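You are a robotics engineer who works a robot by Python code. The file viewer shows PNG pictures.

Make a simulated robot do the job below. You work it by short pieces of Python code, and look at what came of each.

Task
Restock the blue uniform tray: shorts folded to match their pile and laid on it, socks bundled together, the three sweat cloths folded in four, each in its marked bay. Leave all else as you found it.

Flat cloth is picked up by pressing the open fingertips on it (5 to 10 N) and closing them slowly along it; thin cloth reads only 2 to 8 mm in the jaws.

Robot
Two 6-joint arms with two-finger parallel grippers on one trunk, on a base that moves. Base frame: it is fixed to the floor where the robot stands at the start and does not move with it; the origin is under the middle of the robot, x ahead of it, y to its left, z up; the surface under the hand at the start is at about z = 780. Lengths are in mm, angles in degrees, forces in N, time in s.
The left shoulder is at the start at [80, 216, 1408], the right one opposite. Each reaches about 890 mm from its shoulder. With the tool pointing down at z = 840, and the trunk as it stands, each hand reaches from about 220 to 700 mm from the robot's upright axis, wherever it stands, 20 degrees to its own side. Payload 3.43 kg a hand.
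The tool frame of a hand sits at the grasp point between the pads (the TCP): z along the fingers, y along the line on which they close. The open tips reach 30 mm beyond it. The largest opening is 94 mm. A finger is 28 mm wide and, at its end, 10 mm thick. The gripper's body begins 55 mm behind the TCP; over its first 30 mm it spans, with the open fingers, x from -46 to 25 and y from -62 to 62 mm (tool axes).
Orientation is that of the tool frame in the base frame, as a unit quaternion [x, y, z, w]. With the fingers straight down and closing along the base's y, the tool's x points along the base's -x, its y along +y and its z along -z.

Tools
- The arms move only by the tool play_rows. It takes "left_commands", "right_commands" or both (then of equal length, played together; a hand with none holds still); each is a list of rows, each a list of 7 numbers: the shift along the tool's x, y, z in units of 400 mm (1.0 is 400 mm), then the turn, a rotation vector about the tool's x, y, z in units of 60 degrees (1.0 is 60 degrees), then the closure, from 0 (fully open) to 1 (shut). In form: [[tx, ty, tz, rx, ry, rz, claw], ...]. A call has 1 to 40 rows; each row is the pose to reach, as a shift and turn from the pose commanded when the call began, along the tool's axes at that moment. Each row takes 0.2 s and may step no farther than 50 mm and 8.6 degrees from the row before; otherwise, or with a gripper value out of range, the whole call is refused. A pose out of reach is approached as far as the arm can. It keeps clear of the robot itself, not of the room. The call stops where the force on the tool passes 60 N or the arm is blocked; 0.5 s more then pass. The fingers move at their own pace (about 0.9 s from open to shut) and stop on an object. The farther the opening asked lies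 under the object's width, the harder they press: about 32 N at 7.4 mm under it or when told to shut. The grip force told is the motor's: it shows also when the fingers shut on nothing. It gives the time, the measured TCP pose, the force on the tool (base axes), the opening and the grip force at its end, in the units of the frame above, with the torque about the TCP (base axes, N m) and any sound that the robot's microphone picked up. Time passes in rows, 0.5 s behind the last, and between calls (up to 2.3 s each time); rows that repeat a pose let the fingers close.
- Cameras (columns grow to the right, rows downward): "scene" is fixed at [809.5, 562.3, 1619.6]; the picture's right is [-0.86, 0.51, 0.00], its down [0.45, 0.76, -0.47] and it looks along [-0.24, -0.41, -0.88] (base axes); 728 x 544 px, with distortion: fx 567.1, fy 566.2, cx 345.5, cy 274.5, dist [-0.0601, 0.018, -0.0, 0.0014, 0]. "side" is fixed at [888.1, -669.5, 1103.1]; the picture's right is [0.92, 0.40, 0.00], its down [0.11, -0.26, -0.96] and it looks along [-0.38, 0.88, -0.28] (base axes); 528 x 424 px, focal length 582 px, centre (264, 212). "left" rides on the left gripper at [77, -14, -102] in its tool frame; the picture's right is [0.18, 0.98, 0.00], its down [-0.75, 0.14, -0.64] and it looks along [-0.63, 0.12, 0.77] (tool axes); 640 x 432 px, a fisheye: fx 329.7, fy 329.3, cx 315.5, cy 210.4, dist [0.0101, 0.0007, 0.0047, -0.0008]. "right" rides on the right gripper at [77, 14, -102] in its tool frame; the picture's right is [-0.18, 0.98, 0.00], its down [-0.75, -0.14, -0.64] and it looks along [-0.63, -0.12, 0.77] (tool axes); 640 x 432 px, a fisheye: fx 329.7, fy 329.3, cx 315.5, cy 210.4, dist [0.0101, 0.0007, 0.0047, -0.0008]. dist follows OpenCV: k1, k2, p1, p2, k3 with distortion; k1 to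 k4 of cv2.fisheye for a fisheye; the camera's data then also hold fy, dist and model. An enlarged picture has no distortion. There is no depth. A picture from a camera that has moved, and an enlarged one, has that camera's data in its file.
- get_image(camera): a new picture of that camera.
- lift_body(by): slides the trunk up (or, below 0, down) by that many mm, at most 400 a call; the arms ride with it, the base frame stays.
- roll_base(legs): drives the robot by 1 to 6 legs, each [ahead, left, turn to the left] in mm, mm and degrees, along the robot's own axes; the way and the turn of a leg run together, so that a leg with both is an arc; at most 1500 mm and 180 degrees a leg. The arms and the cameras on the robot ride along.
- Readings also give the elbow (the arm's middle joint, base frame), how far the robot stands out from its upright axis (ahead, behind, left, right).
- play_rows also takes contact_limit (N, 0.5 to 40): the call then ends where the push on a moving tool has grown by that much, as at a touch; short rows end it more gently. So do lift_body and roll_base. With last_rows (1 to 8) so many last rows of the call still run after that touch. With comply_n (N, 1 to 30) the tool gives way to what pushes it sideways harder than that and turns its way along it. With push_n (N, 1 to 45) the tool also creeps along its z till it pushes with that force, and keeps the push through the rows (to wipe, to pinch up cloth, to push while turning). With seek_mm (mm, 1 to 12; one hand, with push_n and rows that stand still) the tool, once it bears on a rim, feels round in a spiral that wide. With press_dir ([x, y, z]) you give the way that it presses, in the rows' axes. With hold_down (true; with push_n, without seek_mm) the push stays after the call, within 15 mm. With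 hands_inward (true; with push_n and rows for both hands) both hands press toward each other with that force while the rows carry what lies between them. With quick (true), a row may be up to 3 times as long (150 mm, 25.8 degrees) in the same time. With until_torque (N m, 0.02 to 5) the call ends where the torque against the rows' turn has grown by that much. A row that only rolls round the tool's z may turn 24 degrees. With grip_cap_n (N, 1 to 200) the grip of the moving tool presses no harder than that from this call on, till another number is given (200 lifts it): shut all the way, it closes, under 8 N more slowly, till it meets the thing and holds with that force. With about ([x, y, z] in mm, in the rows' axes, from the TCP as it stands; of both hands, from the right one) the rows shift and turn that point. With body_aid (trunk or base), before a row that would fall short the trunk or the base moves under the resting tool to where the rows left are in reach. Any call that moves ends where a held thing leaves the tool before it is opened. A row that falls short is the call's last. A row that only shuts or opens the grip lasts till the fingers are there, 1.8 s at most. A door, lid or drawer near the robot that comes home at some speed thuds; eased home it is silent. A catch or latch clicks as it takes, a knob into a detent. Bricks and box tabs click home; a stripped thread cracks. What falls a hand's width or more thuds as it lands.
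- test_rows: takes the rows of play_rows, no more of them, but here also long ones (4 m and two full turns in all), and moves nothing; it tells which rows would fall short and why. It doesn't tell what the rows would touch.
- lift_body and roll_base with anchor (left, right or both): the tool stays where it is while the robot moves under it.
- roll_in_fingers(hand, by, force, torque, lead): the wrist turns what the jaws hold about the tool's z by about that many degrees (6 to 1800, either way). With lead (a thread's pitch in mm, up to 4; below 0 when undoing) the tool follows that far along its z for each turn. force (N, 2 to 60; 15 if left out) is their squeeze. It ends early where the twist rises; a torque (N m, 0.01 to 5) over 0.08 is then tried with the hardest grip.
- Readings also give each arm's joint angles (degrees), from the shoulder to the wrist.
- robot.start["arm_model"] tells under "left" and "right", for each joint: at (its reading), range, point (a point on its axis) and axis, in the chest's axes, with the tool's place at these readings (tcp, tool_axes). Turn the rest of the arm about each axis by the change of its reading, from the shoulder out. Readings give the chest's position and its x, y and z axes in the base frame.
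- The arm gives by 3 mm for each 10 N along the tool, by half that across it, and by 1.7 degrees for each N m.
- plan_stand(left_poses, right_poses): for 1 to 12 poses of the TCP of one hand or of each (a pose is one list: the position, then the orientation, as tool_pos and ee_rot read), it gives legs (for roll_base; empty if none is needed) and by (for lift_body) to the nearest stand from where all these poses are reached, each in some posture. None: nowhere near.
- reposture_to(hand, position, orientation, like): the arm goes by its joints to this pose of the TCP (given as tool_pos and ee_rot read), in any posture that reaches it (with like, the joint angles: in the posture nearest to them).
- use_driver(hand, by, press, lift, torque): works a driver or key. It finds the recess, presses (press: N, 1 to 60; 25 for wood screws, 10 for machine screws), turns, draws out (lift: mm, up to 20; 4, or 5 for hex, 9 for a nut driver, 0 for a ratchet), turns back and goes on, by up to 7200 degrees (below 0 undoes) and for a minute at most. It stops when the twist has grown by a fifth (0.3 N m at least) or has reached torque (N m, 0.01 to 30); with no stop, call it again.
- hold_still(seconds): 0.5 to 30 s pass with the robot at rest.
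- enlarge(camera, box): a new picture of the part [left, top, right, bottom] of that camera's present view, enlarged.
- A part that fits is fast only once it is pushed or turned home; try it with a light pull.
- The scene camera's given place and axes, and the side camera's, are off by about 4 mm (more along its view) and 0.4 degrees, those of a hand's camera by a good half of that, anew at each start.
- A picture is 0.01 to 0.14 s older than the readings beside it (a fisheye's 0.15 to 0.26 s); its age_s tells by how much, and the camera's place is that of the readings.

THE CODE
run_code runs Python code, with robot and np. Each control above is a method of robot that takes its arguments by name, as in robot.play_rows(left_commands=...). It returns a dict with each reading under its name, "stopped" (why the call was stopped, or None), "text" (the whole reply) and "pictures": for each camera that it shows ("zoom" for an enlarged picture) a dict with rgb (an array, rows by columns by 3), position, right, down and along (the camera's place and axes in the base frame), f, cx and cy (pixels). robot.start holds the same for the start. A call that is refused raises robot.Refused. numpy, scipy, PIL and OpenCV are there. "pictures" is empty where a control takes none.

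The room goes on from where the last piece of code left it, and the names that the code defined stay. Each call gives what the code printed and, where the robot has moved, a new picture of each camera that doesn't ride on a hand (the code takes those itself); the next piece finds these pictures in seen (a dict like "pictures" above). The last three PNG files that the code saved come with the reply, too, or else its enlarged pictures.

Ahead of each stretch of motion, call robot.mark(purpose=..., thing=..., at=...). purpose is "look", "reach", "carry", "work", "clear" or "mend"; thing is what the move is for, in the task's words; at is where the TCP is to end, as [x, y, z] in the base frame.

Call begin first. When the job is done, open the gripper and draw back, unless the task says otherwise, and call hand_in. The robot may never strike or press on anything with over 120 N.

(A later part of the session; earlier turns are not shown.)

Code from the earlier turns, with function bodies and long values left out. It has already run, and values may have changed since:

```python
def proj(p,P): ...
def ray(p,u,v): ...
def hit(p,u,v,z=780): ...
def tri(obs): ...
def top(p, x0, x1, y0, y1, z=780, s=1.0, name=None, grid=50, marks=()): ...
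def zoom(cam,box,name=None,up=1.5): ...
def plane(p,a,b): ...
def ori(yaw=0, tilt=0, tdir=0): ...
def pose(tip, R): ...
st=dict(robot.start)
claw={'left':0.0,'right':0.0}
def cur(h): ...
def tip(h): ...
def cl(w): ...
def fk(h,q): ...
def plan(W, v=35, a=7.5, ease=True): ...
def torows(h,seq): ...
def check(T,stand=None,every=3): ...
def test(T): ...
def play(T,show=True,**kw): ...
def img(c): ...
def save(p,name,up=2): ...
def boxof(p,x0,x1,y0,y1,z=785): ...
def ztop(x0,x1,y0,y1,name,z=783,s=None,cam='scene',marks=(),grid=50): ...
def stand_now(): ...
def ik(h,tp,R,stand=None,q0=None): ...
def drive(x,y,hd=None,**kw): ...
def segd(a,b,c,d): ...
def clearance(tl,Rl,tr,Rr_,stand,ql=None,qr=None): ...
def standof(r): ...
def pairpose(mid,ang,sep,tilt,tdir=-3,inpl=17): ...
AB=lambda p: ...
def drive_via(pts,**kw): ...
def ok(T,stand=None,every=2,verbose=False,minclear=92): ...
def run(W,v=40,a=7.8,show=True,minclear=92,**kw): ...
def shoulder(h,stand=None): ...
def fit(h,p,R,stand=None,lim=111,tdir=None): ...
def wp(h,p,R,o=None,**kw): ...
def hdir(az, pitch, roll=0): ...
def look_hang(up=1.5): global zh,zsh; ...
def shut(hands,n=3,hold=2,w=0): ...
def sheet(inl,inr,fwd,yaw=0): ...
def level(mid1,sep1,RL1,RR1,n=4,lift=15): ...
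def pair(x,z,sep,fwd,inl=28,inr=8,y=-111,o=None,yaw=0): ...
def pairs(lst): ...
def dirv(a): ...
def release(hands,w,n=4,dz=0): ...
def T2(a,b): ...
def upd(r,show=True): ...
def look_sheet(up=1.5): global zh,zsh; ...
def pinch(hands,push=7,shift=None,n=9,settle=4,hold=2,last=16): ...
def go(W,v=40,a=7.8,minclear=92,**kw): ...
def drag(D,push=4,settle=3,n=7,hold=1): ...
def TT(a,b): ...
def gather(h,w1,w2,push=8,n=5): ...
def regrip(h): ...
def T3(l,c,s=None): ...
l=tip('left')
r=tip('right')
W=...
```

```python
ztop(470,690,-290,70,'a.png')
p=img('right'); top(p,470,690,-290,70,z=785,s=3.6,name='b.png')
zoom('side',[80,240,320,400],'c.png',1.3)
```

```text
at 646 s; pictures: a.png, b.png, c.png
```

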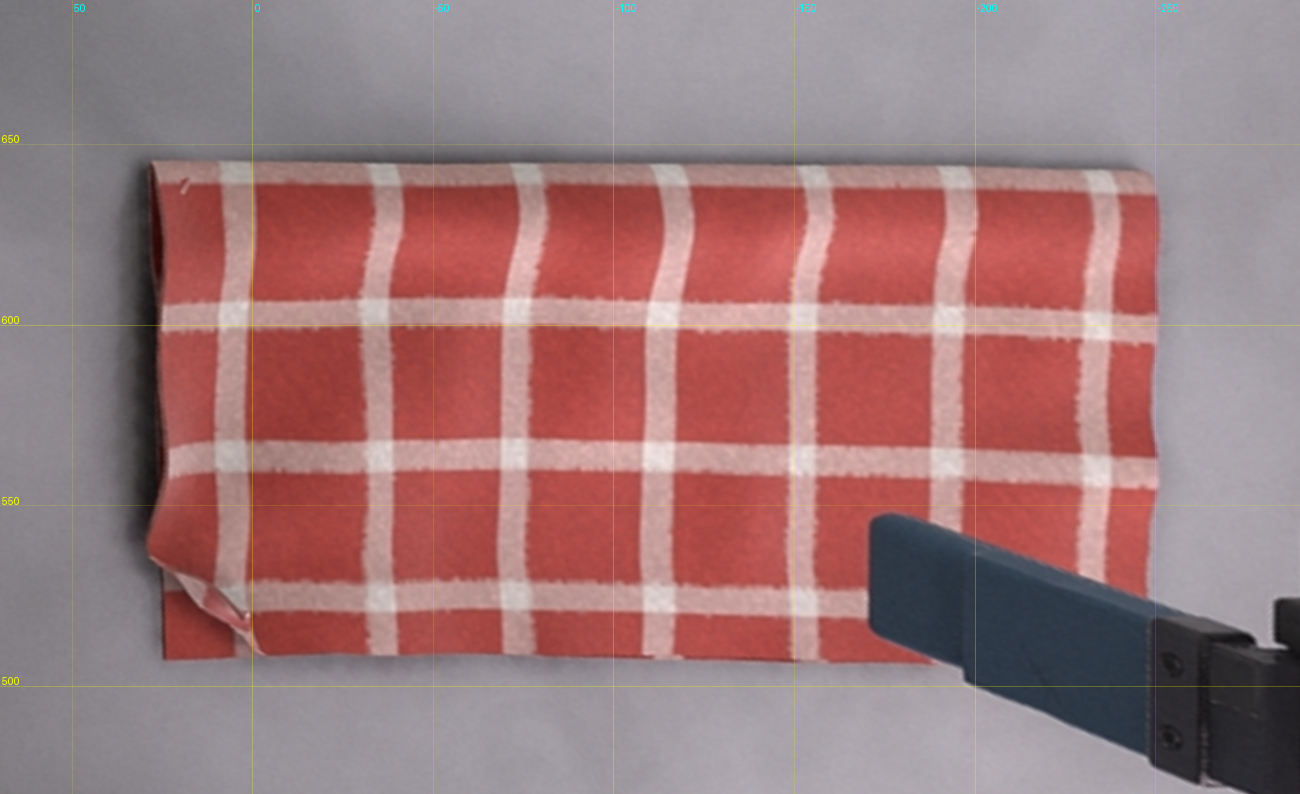

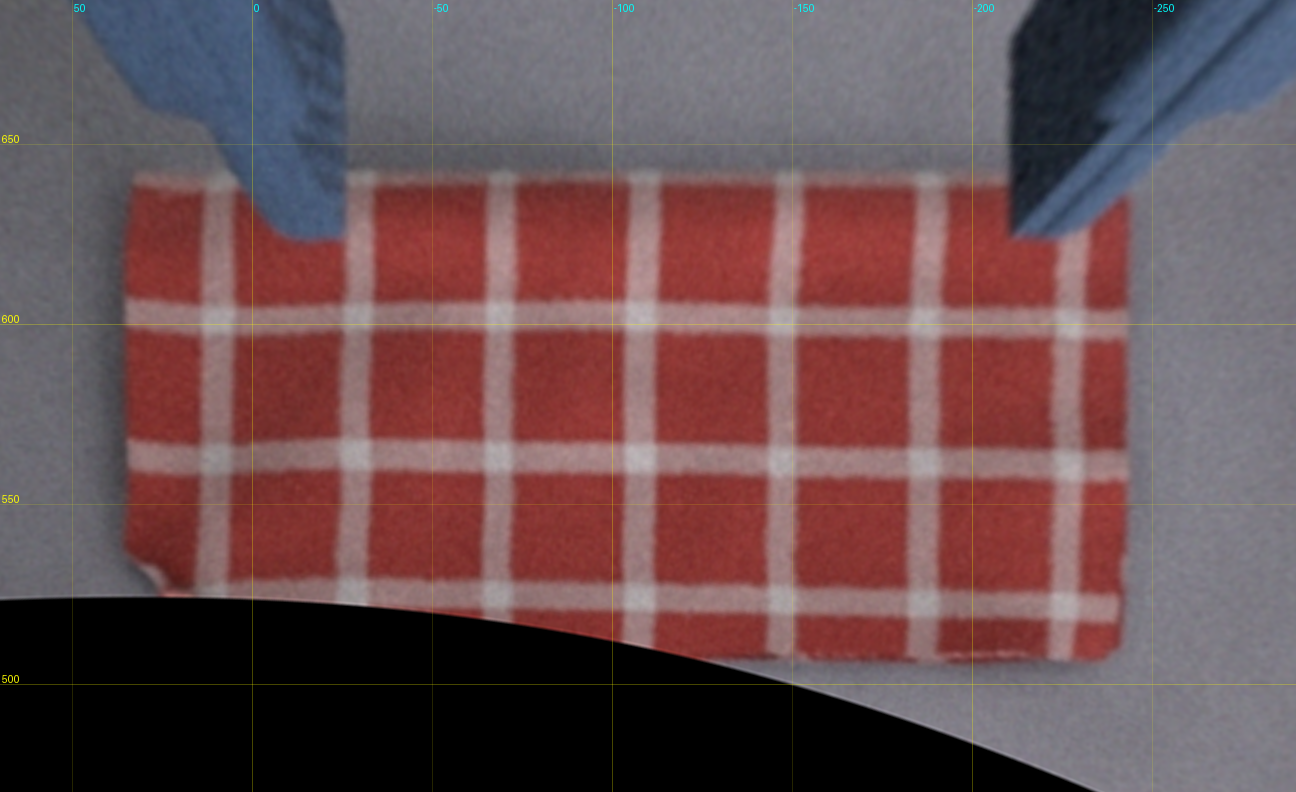

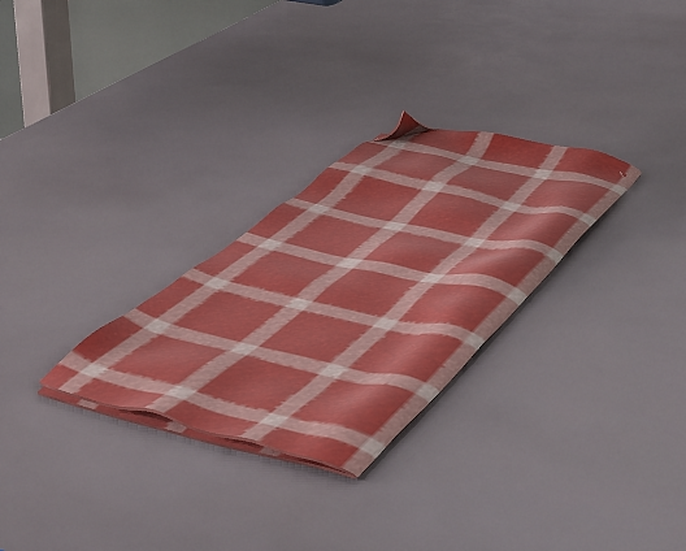

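```python
za=zoom('side',[195,245,255,290],'a.png',1.2)
zb=zoom('scene',[305,170,355,215],'b.png',1.2)
print(za['rgb'].shape,zb['rgb'].shape)
```

```text
(424, 528, 3) (543, 728, 3)
at 646 s; pictures: a.png, b.png
```

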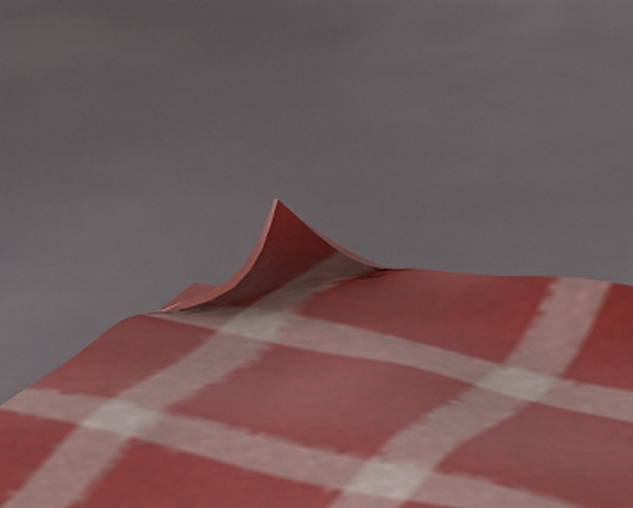

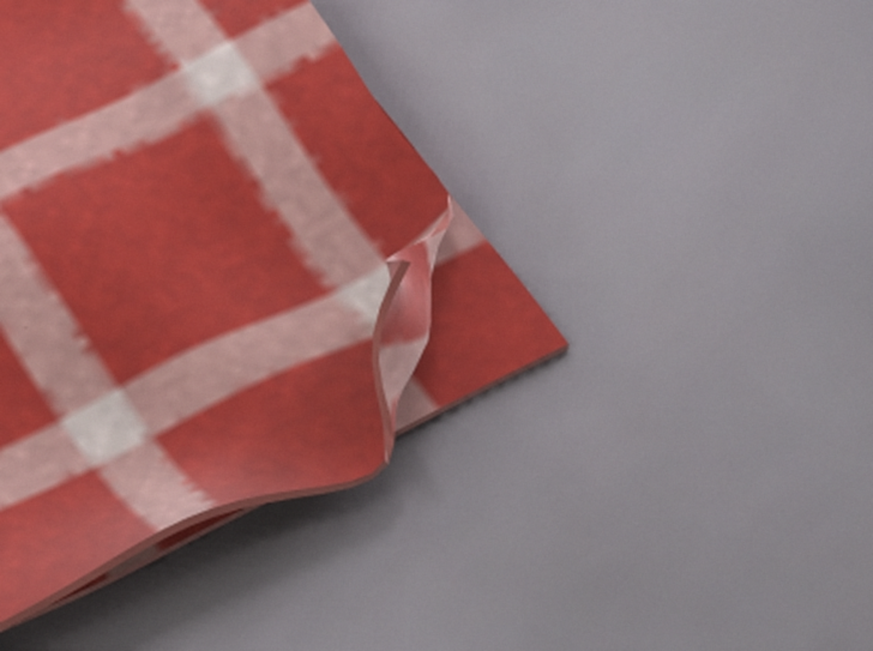

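```python
print(tri([(za,277/1.2,200/1.2),(zb,390/1.2,261/1.2)]))
print(tri([(za,194/1.2,284/1.2),(zb,567/1.2,344/1.2)]))
print(tri([(za,250/1.2,322/1.2),(zb,368/1.2,298/1.2)]))
print(tri([(za,118/1.2,416/1.2),(zb,220/1.2,74/1.2)]))
print(tri([(za,517/1.2,384/1.2),(zb,105/1.2,428/1.2)]))
```

```text
(array([525.6,  14.4, 803. ]), [1.3156777977986132, 1.3156777977986056])
(array([506.6,  24.6, 784.3]), [0.9530829033521944, 0.953082903352299])
(array([525.1,   7.6, 787.7]), [1.7110817164320982, 1.7110817164321508])
(array([525.6, -31. , 789.7]), [0.8888517908939095, 0.8888517908937574])
(array([563.7,   7.6, 785.7]), [0.7315376050796293, 0.7315376050796915])
at 646 s; pictures: none, as the robot has not moved
```

```python
robot.mark(purpose='work',thing='red sweat cloth, curled corner',at=[507,-13,820])
upd(robot.lift_body(by=-81))
print(tip('right'))
R=ori(0)
go({'right':[((556,-68,803),R,92),((540,-50,791),R,92),((507,-14,789.5),R,92),((503,-12,800),R,92),((520,-35,816),R,92),((566,-96,812),R,92),((575,-106,800),R,92)]},v=18)
ztop(470,690,-290,70,'a.png'); zoom('side',[80,240,320,400],'c.png',1.3)
```

```text
t 647.3 stopped: None | base [79.4, -112.3, -0.7] chest z 1421.5
   left tip [472.  289.7 929.3] F [0.3, 0.1, 1.3] w 41.8 g 0.1 q [34.1, -9.8, 0.0, 123.2, 2.9, -93.8, -42.8]
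   right tip [ 576.  -105.4  833.3] F [-0.7, -0.7, 1.8] w 90.8 g 0.2 q [-29.1, 19.0, 0.0, 73.6, -0.1, -92.6, 28.5]
[ 576.  -105.4  833.3]
t 650.9 stopped: None | base [79.3, -112.3, -0.7] chest z 1421.5
   left tip [472.  289.7 928.8] F [0.3, 0.2, 1.8] w 41.8 g 0.1 q [34.1, -9.8, 0.0, 123.2, 2.9, -93.7, -42.8]
   right tip [ 574.7 -106.5  799.9] F [-1.0, -0.4, 1.7] w 90.8 g 0.0 q [-29.0, 19.6, 0.0, 66.7, 0.0, -86.4, 28.4]
at 651 s; pictures: scene, side, a.png, c.png
```

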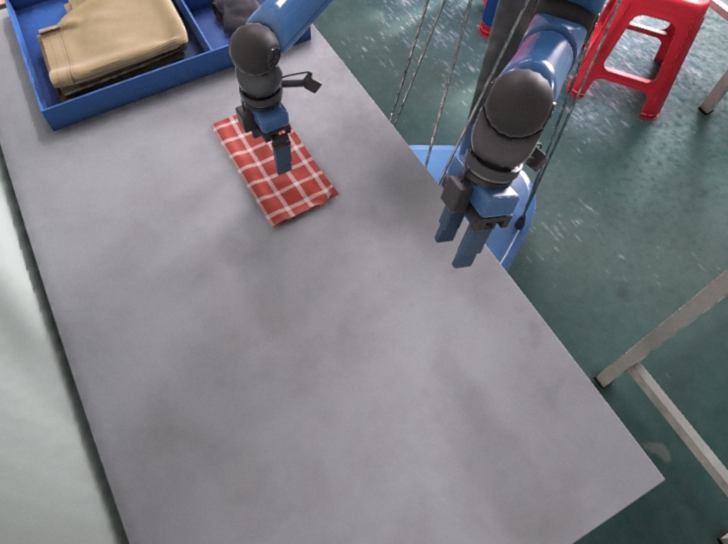

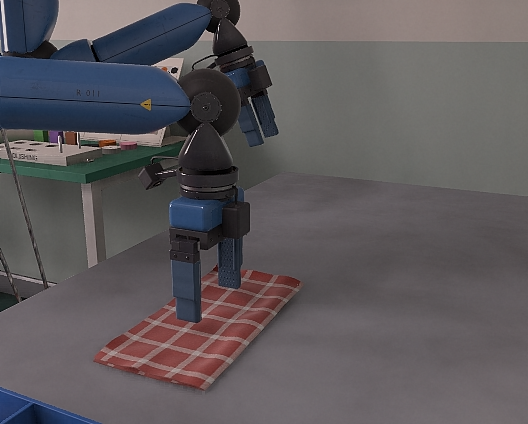

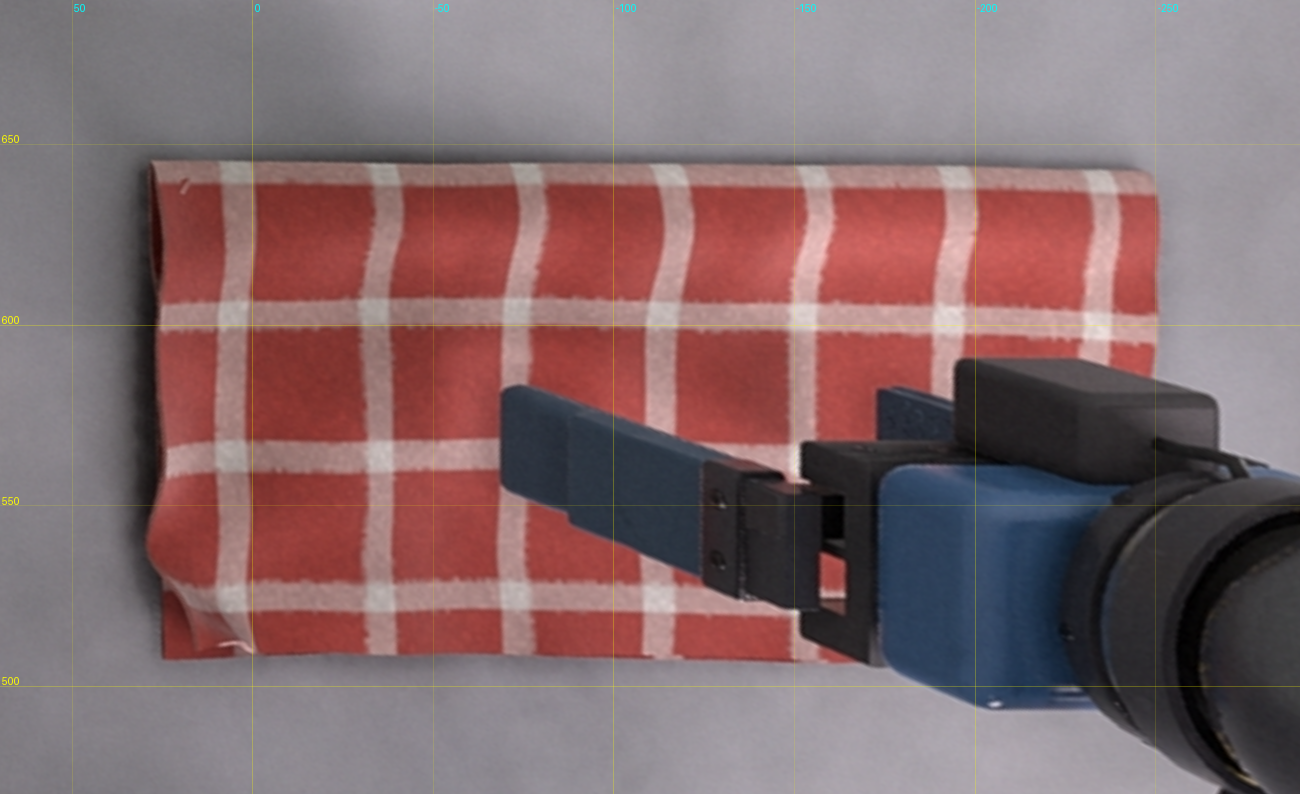

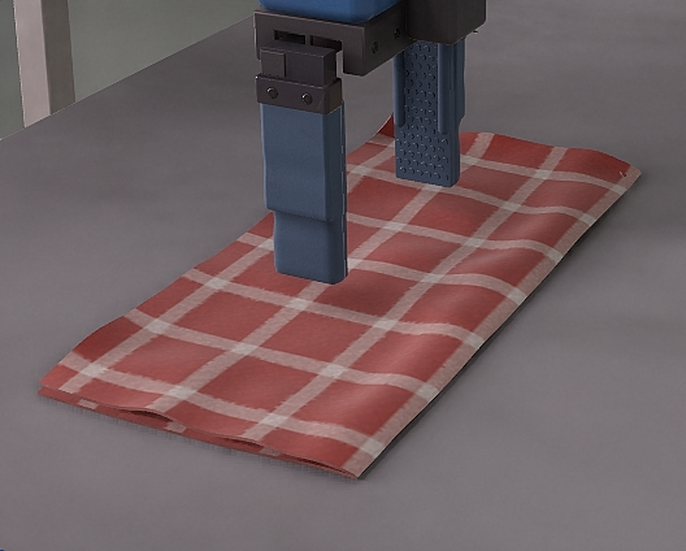

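```python
robot.mark(purpose='reach',thing='red sweat cloth, middle',at=[575,-106,812])
go({'right':[((575,-106,786),ori(0),92)]},v=10)
gather('right',56,78)
zoom('side',[80,200,320,400],'c.png',1.3)
pinch(['right'],8,None,n=9,settle=2,hold=3,last=22)
zoom('side',[80,200,320,400],'d.png',1.3)
```

```text
t 652.0 stopped: None | base [79.3, -112.3, -0.7] chest z 1421.5
   left tip [471.8 289.7 928.8] F [0.4, 0.1, 1.9] w 41.8 g 0.1 q [34.1, -9.8, 0.0, 123.2, 2.9, -93.7, -42.8]
   right tip [ 574.7 -105.9  786.5] F [0.4, -1.0, 0.8] w 90.8 g 0.0 q [-29.1, 20.1, 0.0, 63.4, -0.1, -83.6, 28.5]
gathered 54.6 [ 575.8 -104.8  782.1]
t 656.6 stopped: None | base [79.3, -112.3, -0.7] chest z 1421.5
   left tip [471.6 289.8 928.9] F [2.5, 1.2, 1.6] w 41.8 g 0.0 q [34.1, -9.8, 0.0, 123.2, 2.9, -93.8, -42.8]
   right tip [ 574.3 -106.   783.6] F [0.3, 0.1, -0.8] w 77.6 g 0.1 q [-29.2, 20.4, 0.0, 62.6, -0.3, -83.2, 28.6]
t 662.6 stopped: None | base [79.3, -112.3, -0.7] chest z 1421.5
   left tip [471.  289.8 929.1] F [0.3, 1.8, -1.0] w 41.8 g 0.0 q [34.1, -9.8, 0.0, 123.2, 2.9, -93.7, -42.8]
   right tip [ 575.6 -105.   782.1] F [-1.1, 0.6, 7.6] w 8.2 g 18.0 q [-29.1, 20.7, 0.0, 61.7, 0.0, -82.4, 28.4]
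at 663 s; pictures: scene, side, c.png, d.png
```

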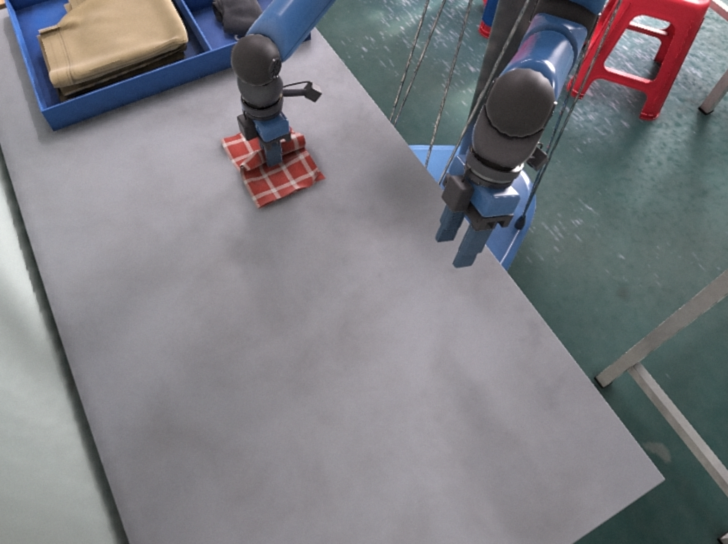

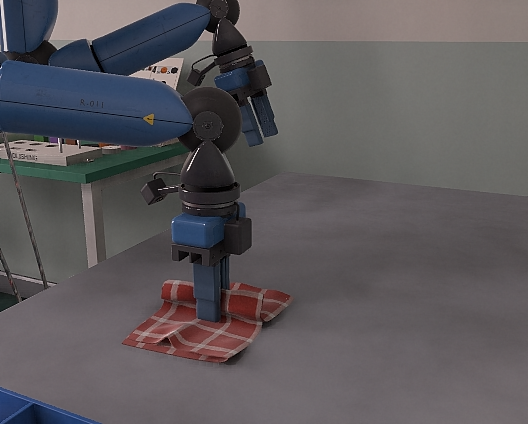

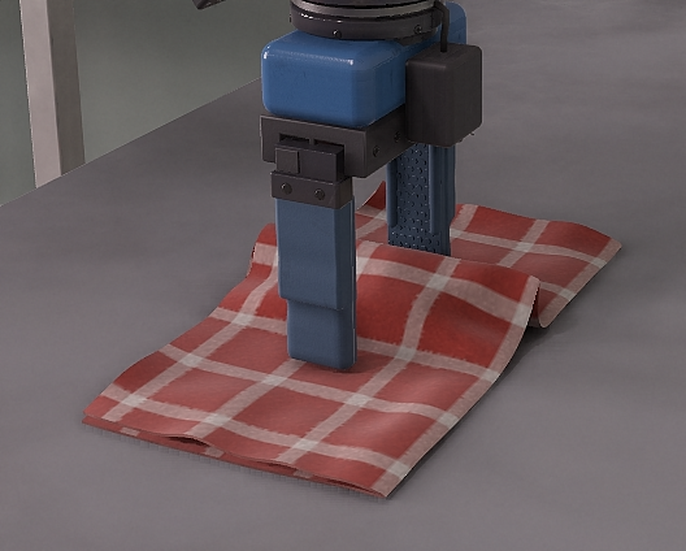

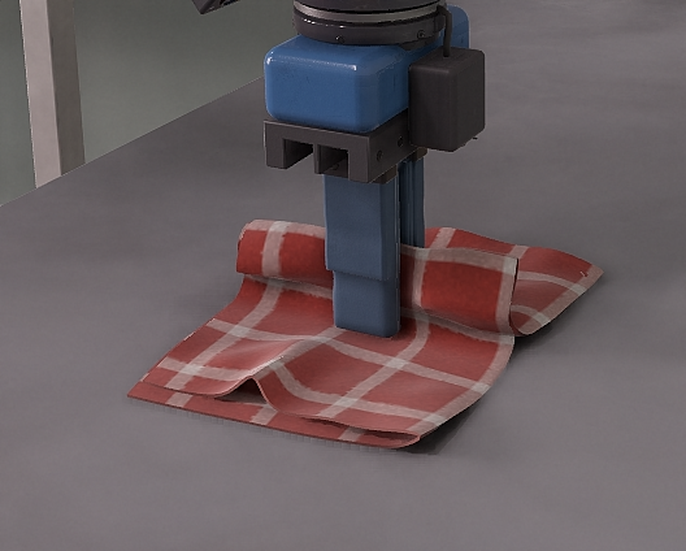

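```python
ztop(470,690,-290,70,'a.png')
save(img('right'),'b.png',1.8)
zoom('right',[120,100,520,432],'c.png',1.5)
r=robot.hold_still(seconds=0.5) if False else None
print(st['right_width'])
```

```text
8.2
at 663 s; pictures: a.png, b.png, c.png
```

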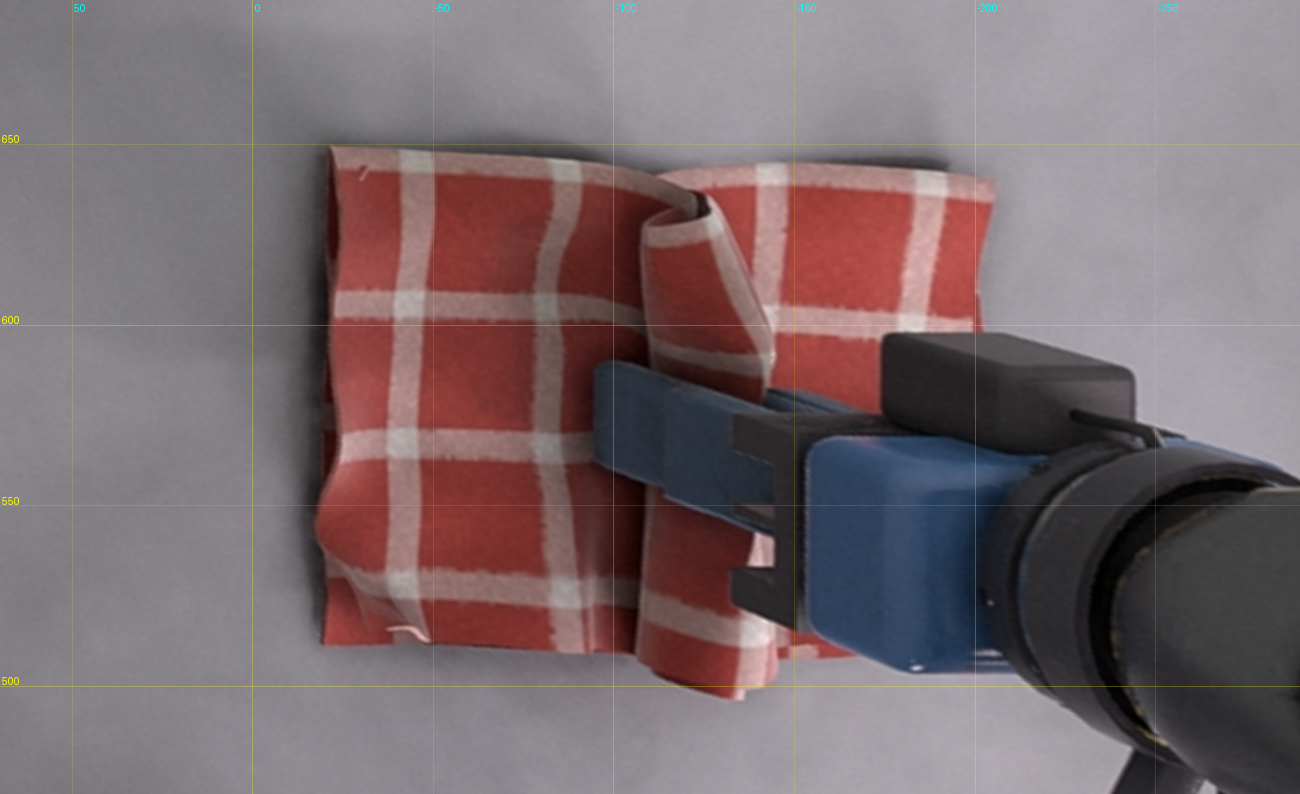

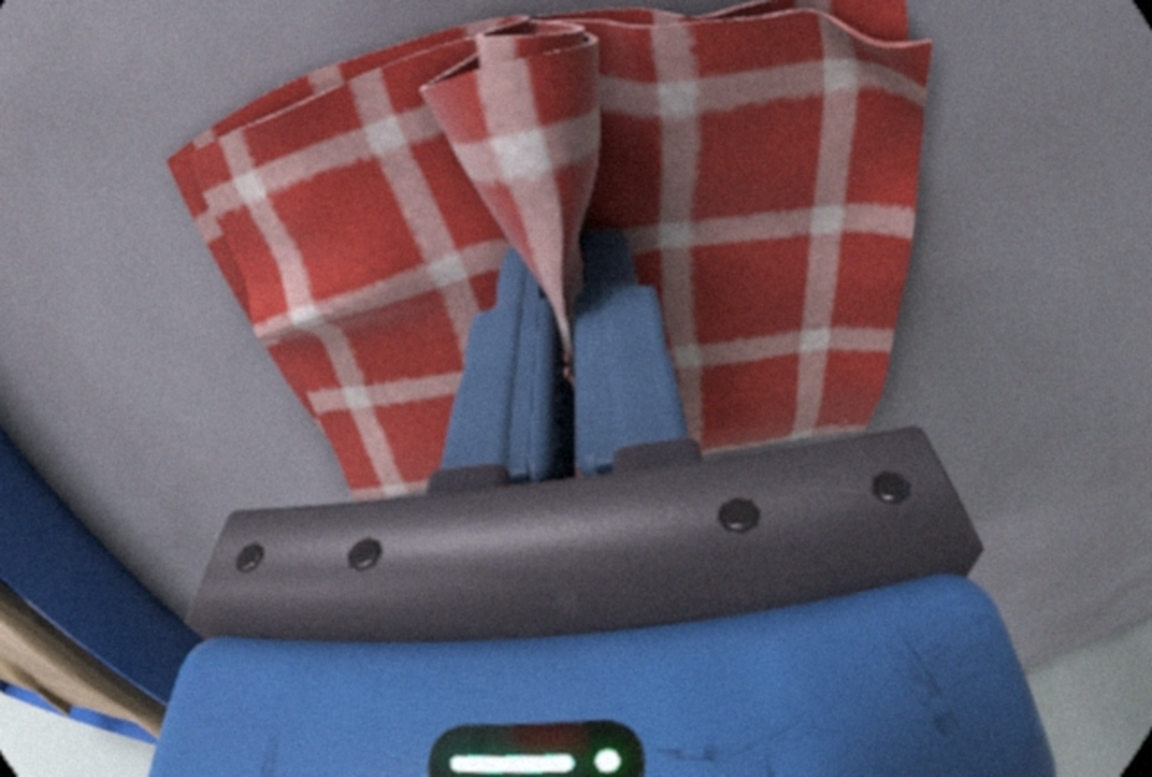

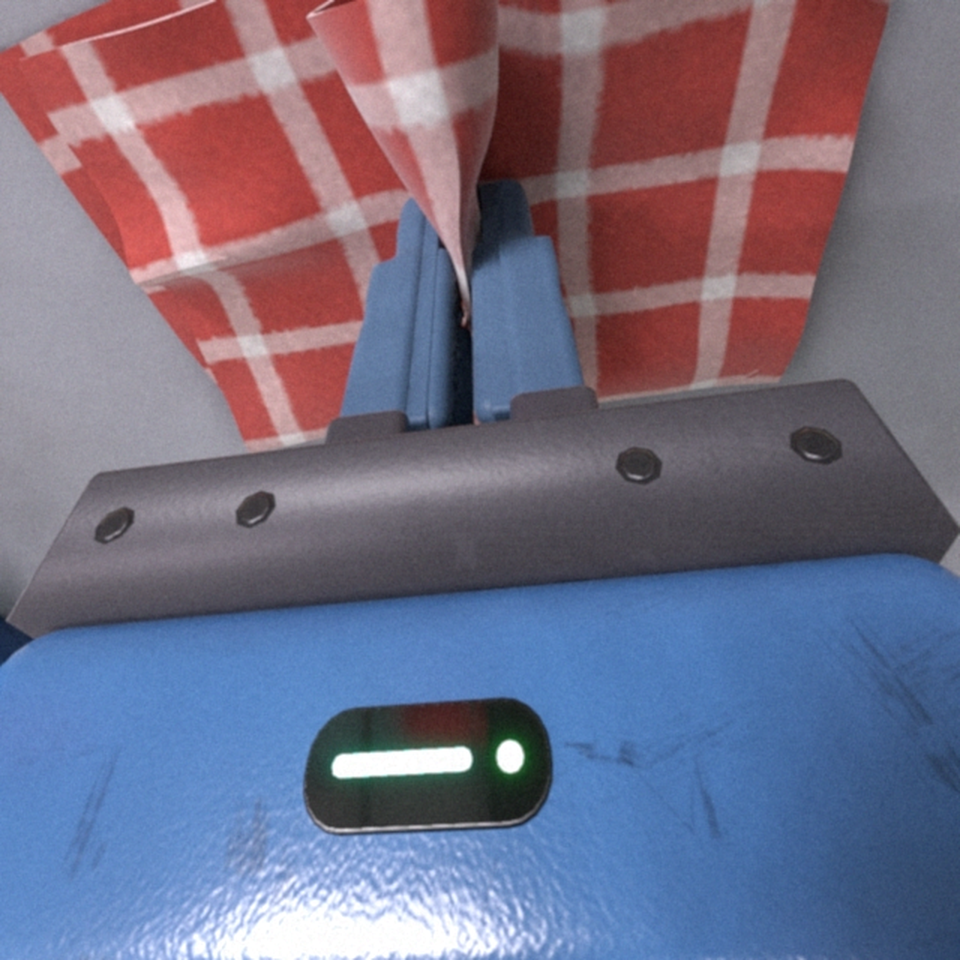

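```python
robot.mark(purpose='carry',thing='red sweat cloth',at=[443,-710,852])
cx,cy=575.5,-105.5
go({'right':[((cx,cy,825),ori(0),None),((cx-3,cy-6,878),ori(0),None),wp('right',(540,-190,938),ori(0,8,0))]},v=17)
zoom('side',[20,130,300,400],'c.png',1.5)
save(img('right'),'b.png',1.8)
zoom('scene',[190,40,390,210],'a.png',1.4)
```

```text
t 665.9 stopped: None | base [79.3, -112.3, -0.7] chest z 1421.5
   left tip [471.7 289.8 928.8] F [1.1, 2.8, -0.2] w 41.8 g 0.1 q [34.1, -9.8, 0.0, 123.2, 2.9, -93.8, -42.8]
   right tip [ 539.4 -189.8  934.7] F [-0.3, 0.4, 0.4] w 8.0 g 18.2 q [-22.9, 5.4, 0.0, 110.1, -3.5, -108.2, 20.8]
at 667 s; pictures: scene, side, c.png, b.png, a.png
```

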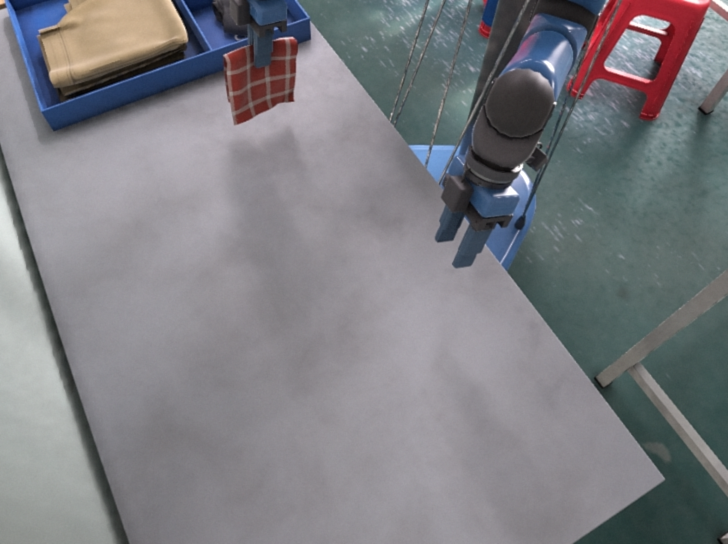

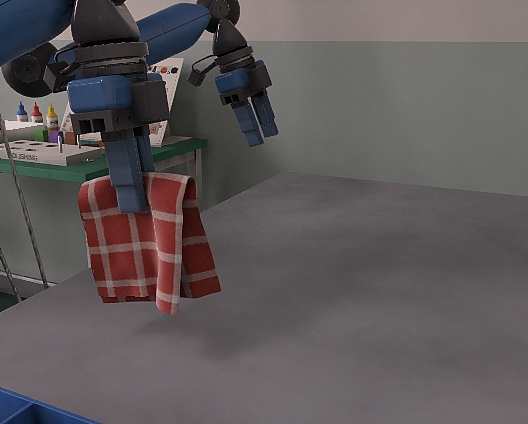

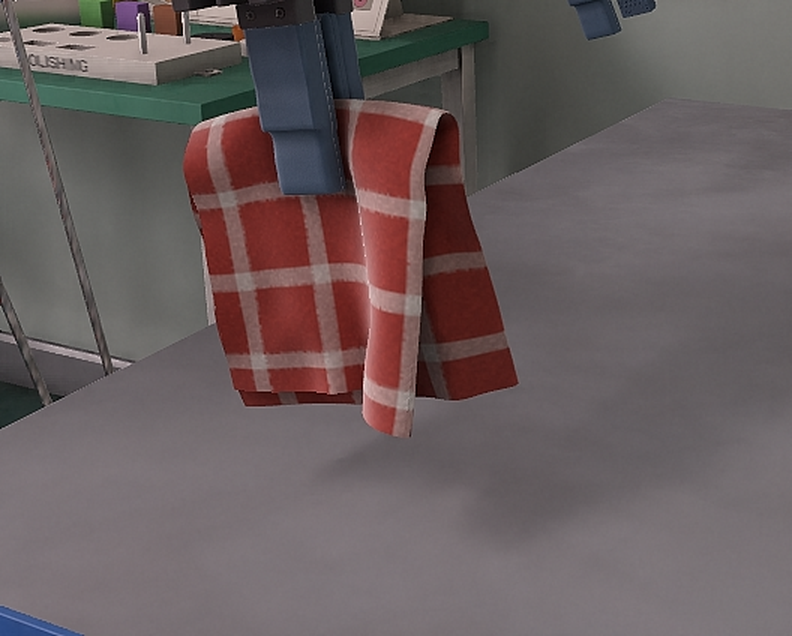

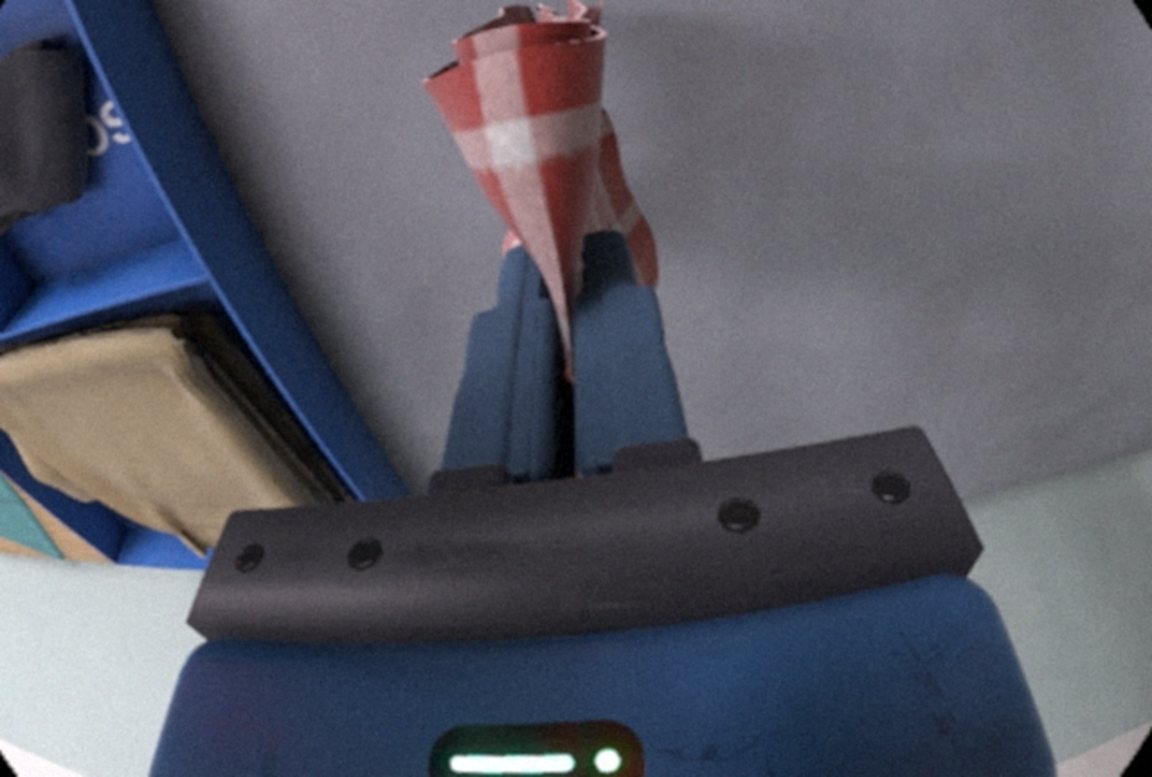

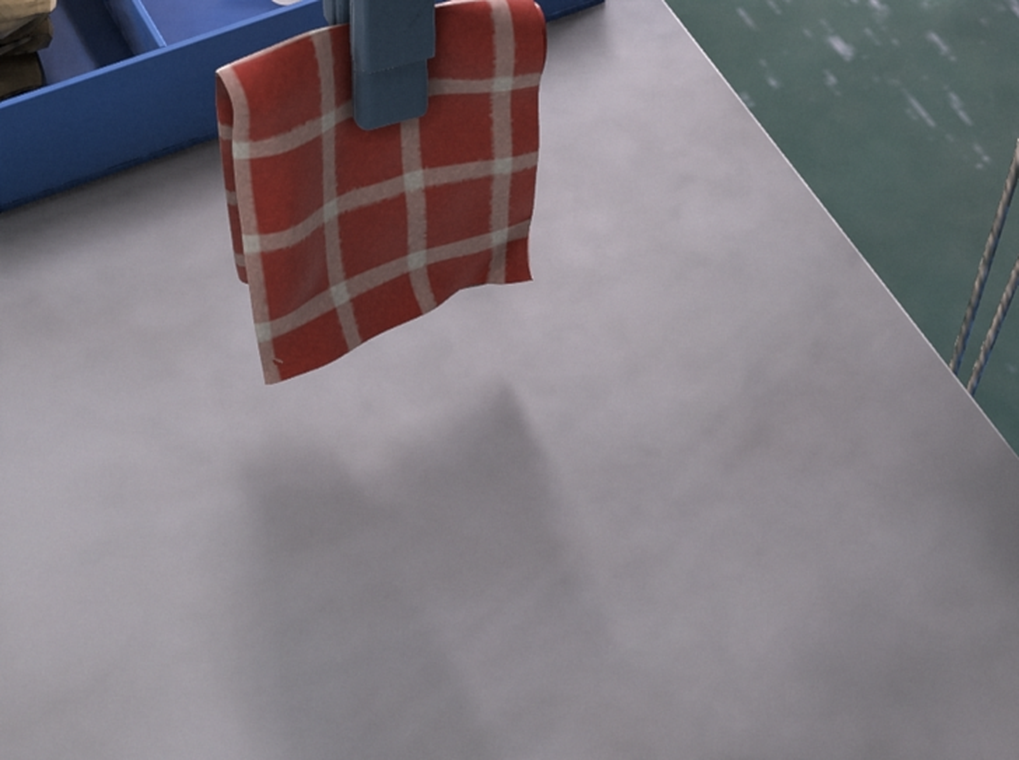

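```python
P=[((492,-360,957),ori(-2,14,-3)),((455,-520,952),ori(-3,15,-3)),((450,-585,937),ori(-3,13,0)),((448,-628,911),ori(-3,13,25)),((446,-673,869),ori(-3,16,60)),((444,-701,838),ori(-3,23,80)),((443,-711,825),ori(-3,28,87))]
W={'right':[wp('right',p,R,lim=112) for p,R in P]}
go(W,v=23)
save(img('right'),'b.png',1.8)
```

```text
t 673.4 stopped: None | base [79.3, -112.3, -0.7] chest z 1421.5
   left tip [471.5 289.6 928.9] F [0.2, 3.1, -0.4] w 41.8 g 0.1 q [34.1, -9.8, 0.0, 123.2, 2.9, -93.7, -42.8]
   right tip [ 440.5 -711.   826.1] F [-0.9, -0.9, 1.1] w 8.0 g 17.4 q [60.3, 40.3, 0.0, 32.0, 14.7, -94.1, -59.8]
at 673 s; pictures: scene, side, b.png
```

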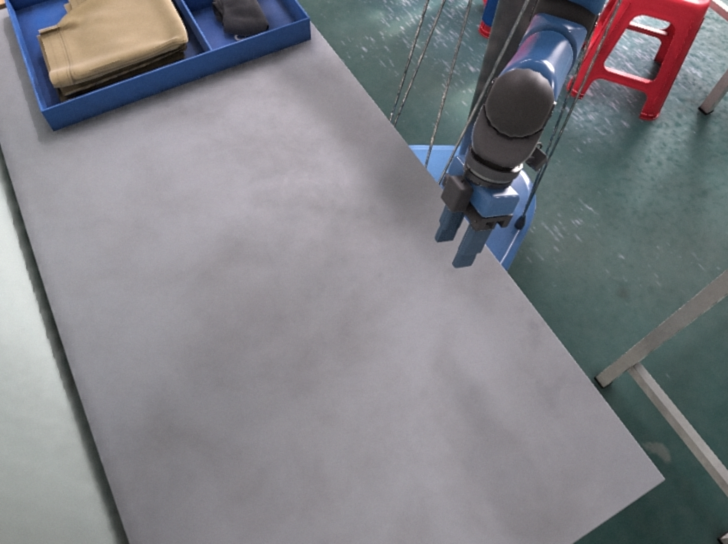

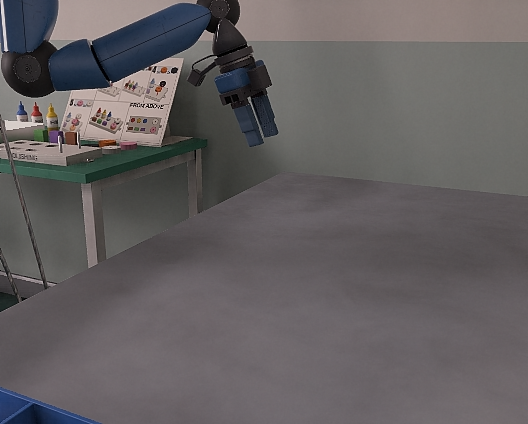

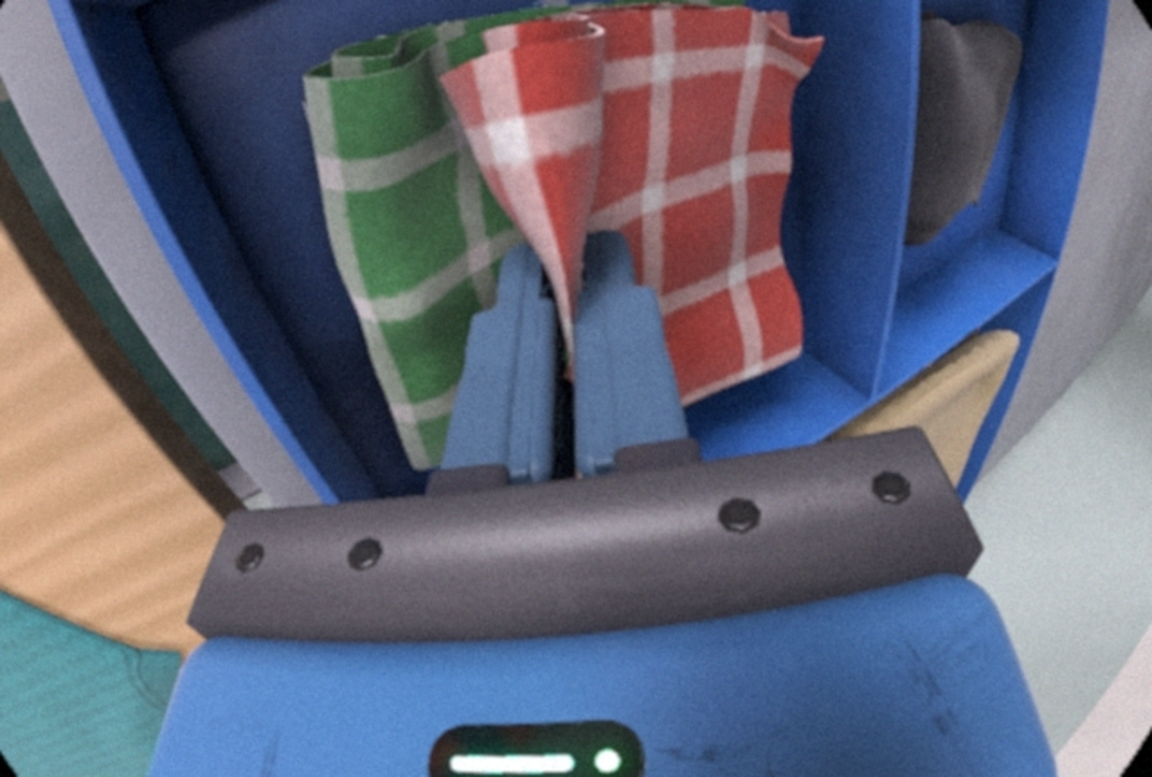

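```python
zg=zoom('right',[130,0,500,280],'a.png',1.4); p=img('right'); top(p,330,580,-810,-560,z=815,s=3.6,name='b.png')
```

```text
at 673 s; pictures: a.png, b.png
```

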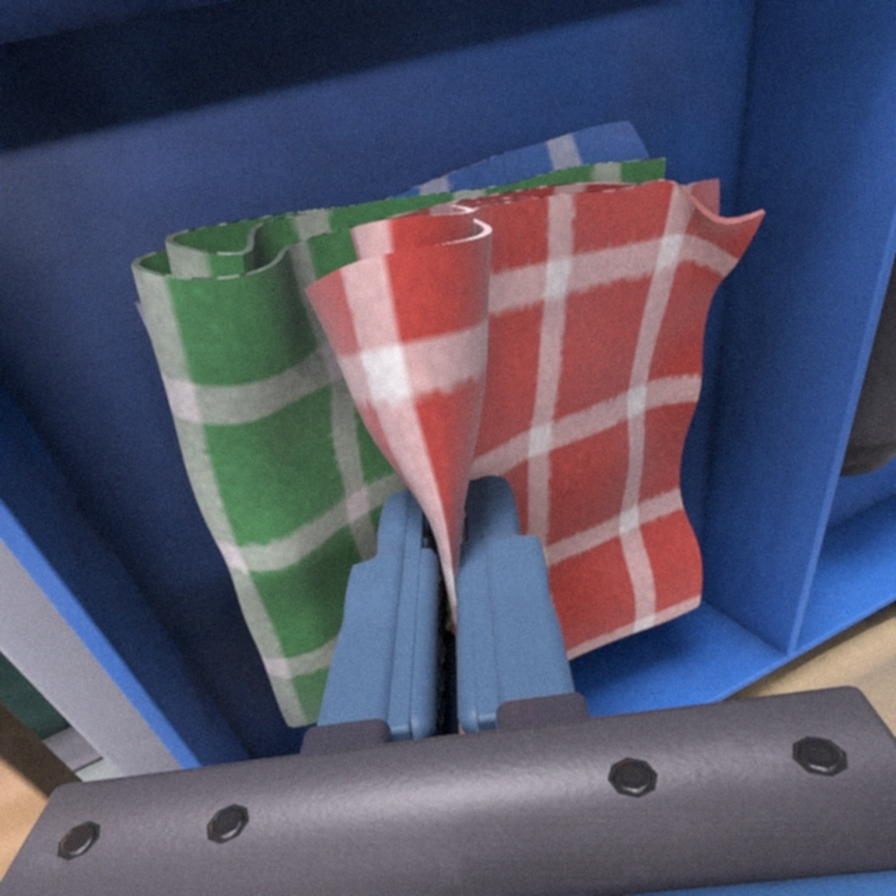

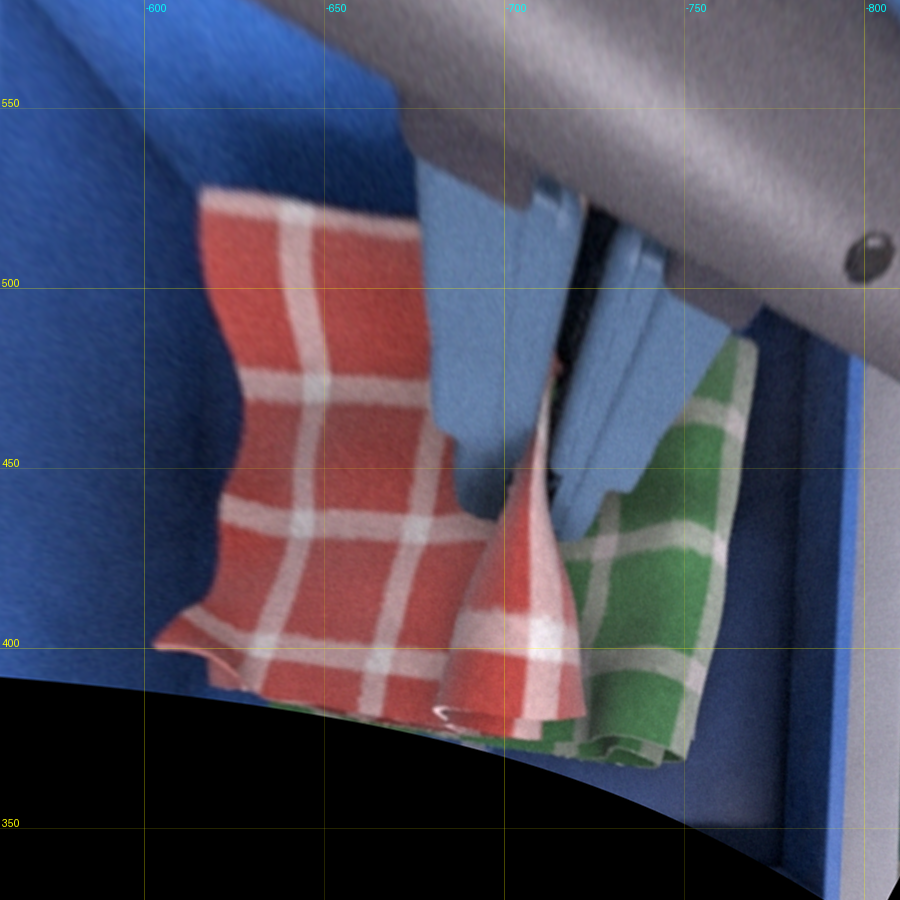

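```python
robot.mark(purpose='clear',thing='red sweat cloth',at=[500,-685,955])
release(['right'],26,3,1)
P=[((442,-728,839),ori(-3,24,87)),((442,-747,856),ori(-3,14,87)),((450,-748,886),ori(-3,8,60)),((500,-685,925),ori(-3,6,-20))]
W={'right':[wp('right',p,R,lim=112) for p,R in P]}
go(W,v=20)
zg=zoom('right',[120,0,470,12],'a.png',1.4); top(zg,330,580,-810,-560,z=815,s=3.6,name='b.png')
```

```text
t 677.2 stopped: None | base [79.3, -112.3, -0.7] chest z 1421.5
   left tip [471.6 289.8 928.8] F [1.2, 2.7, -1.1] w 41.8 g 0.1 q [34.1, -9.8, 0.0, 123.2, 2.9, -93.7, -42.8]
   right tip [ 499.8 -685.   926.2] F [-1.5, -2.0, 1.4] w 26.0 g 0.1 q [47.2, 19.5, 0.0, 89.4, 3.2, -103.4, -43.9]
at 677 s; pictures: scene, side, a.png, b.png
```

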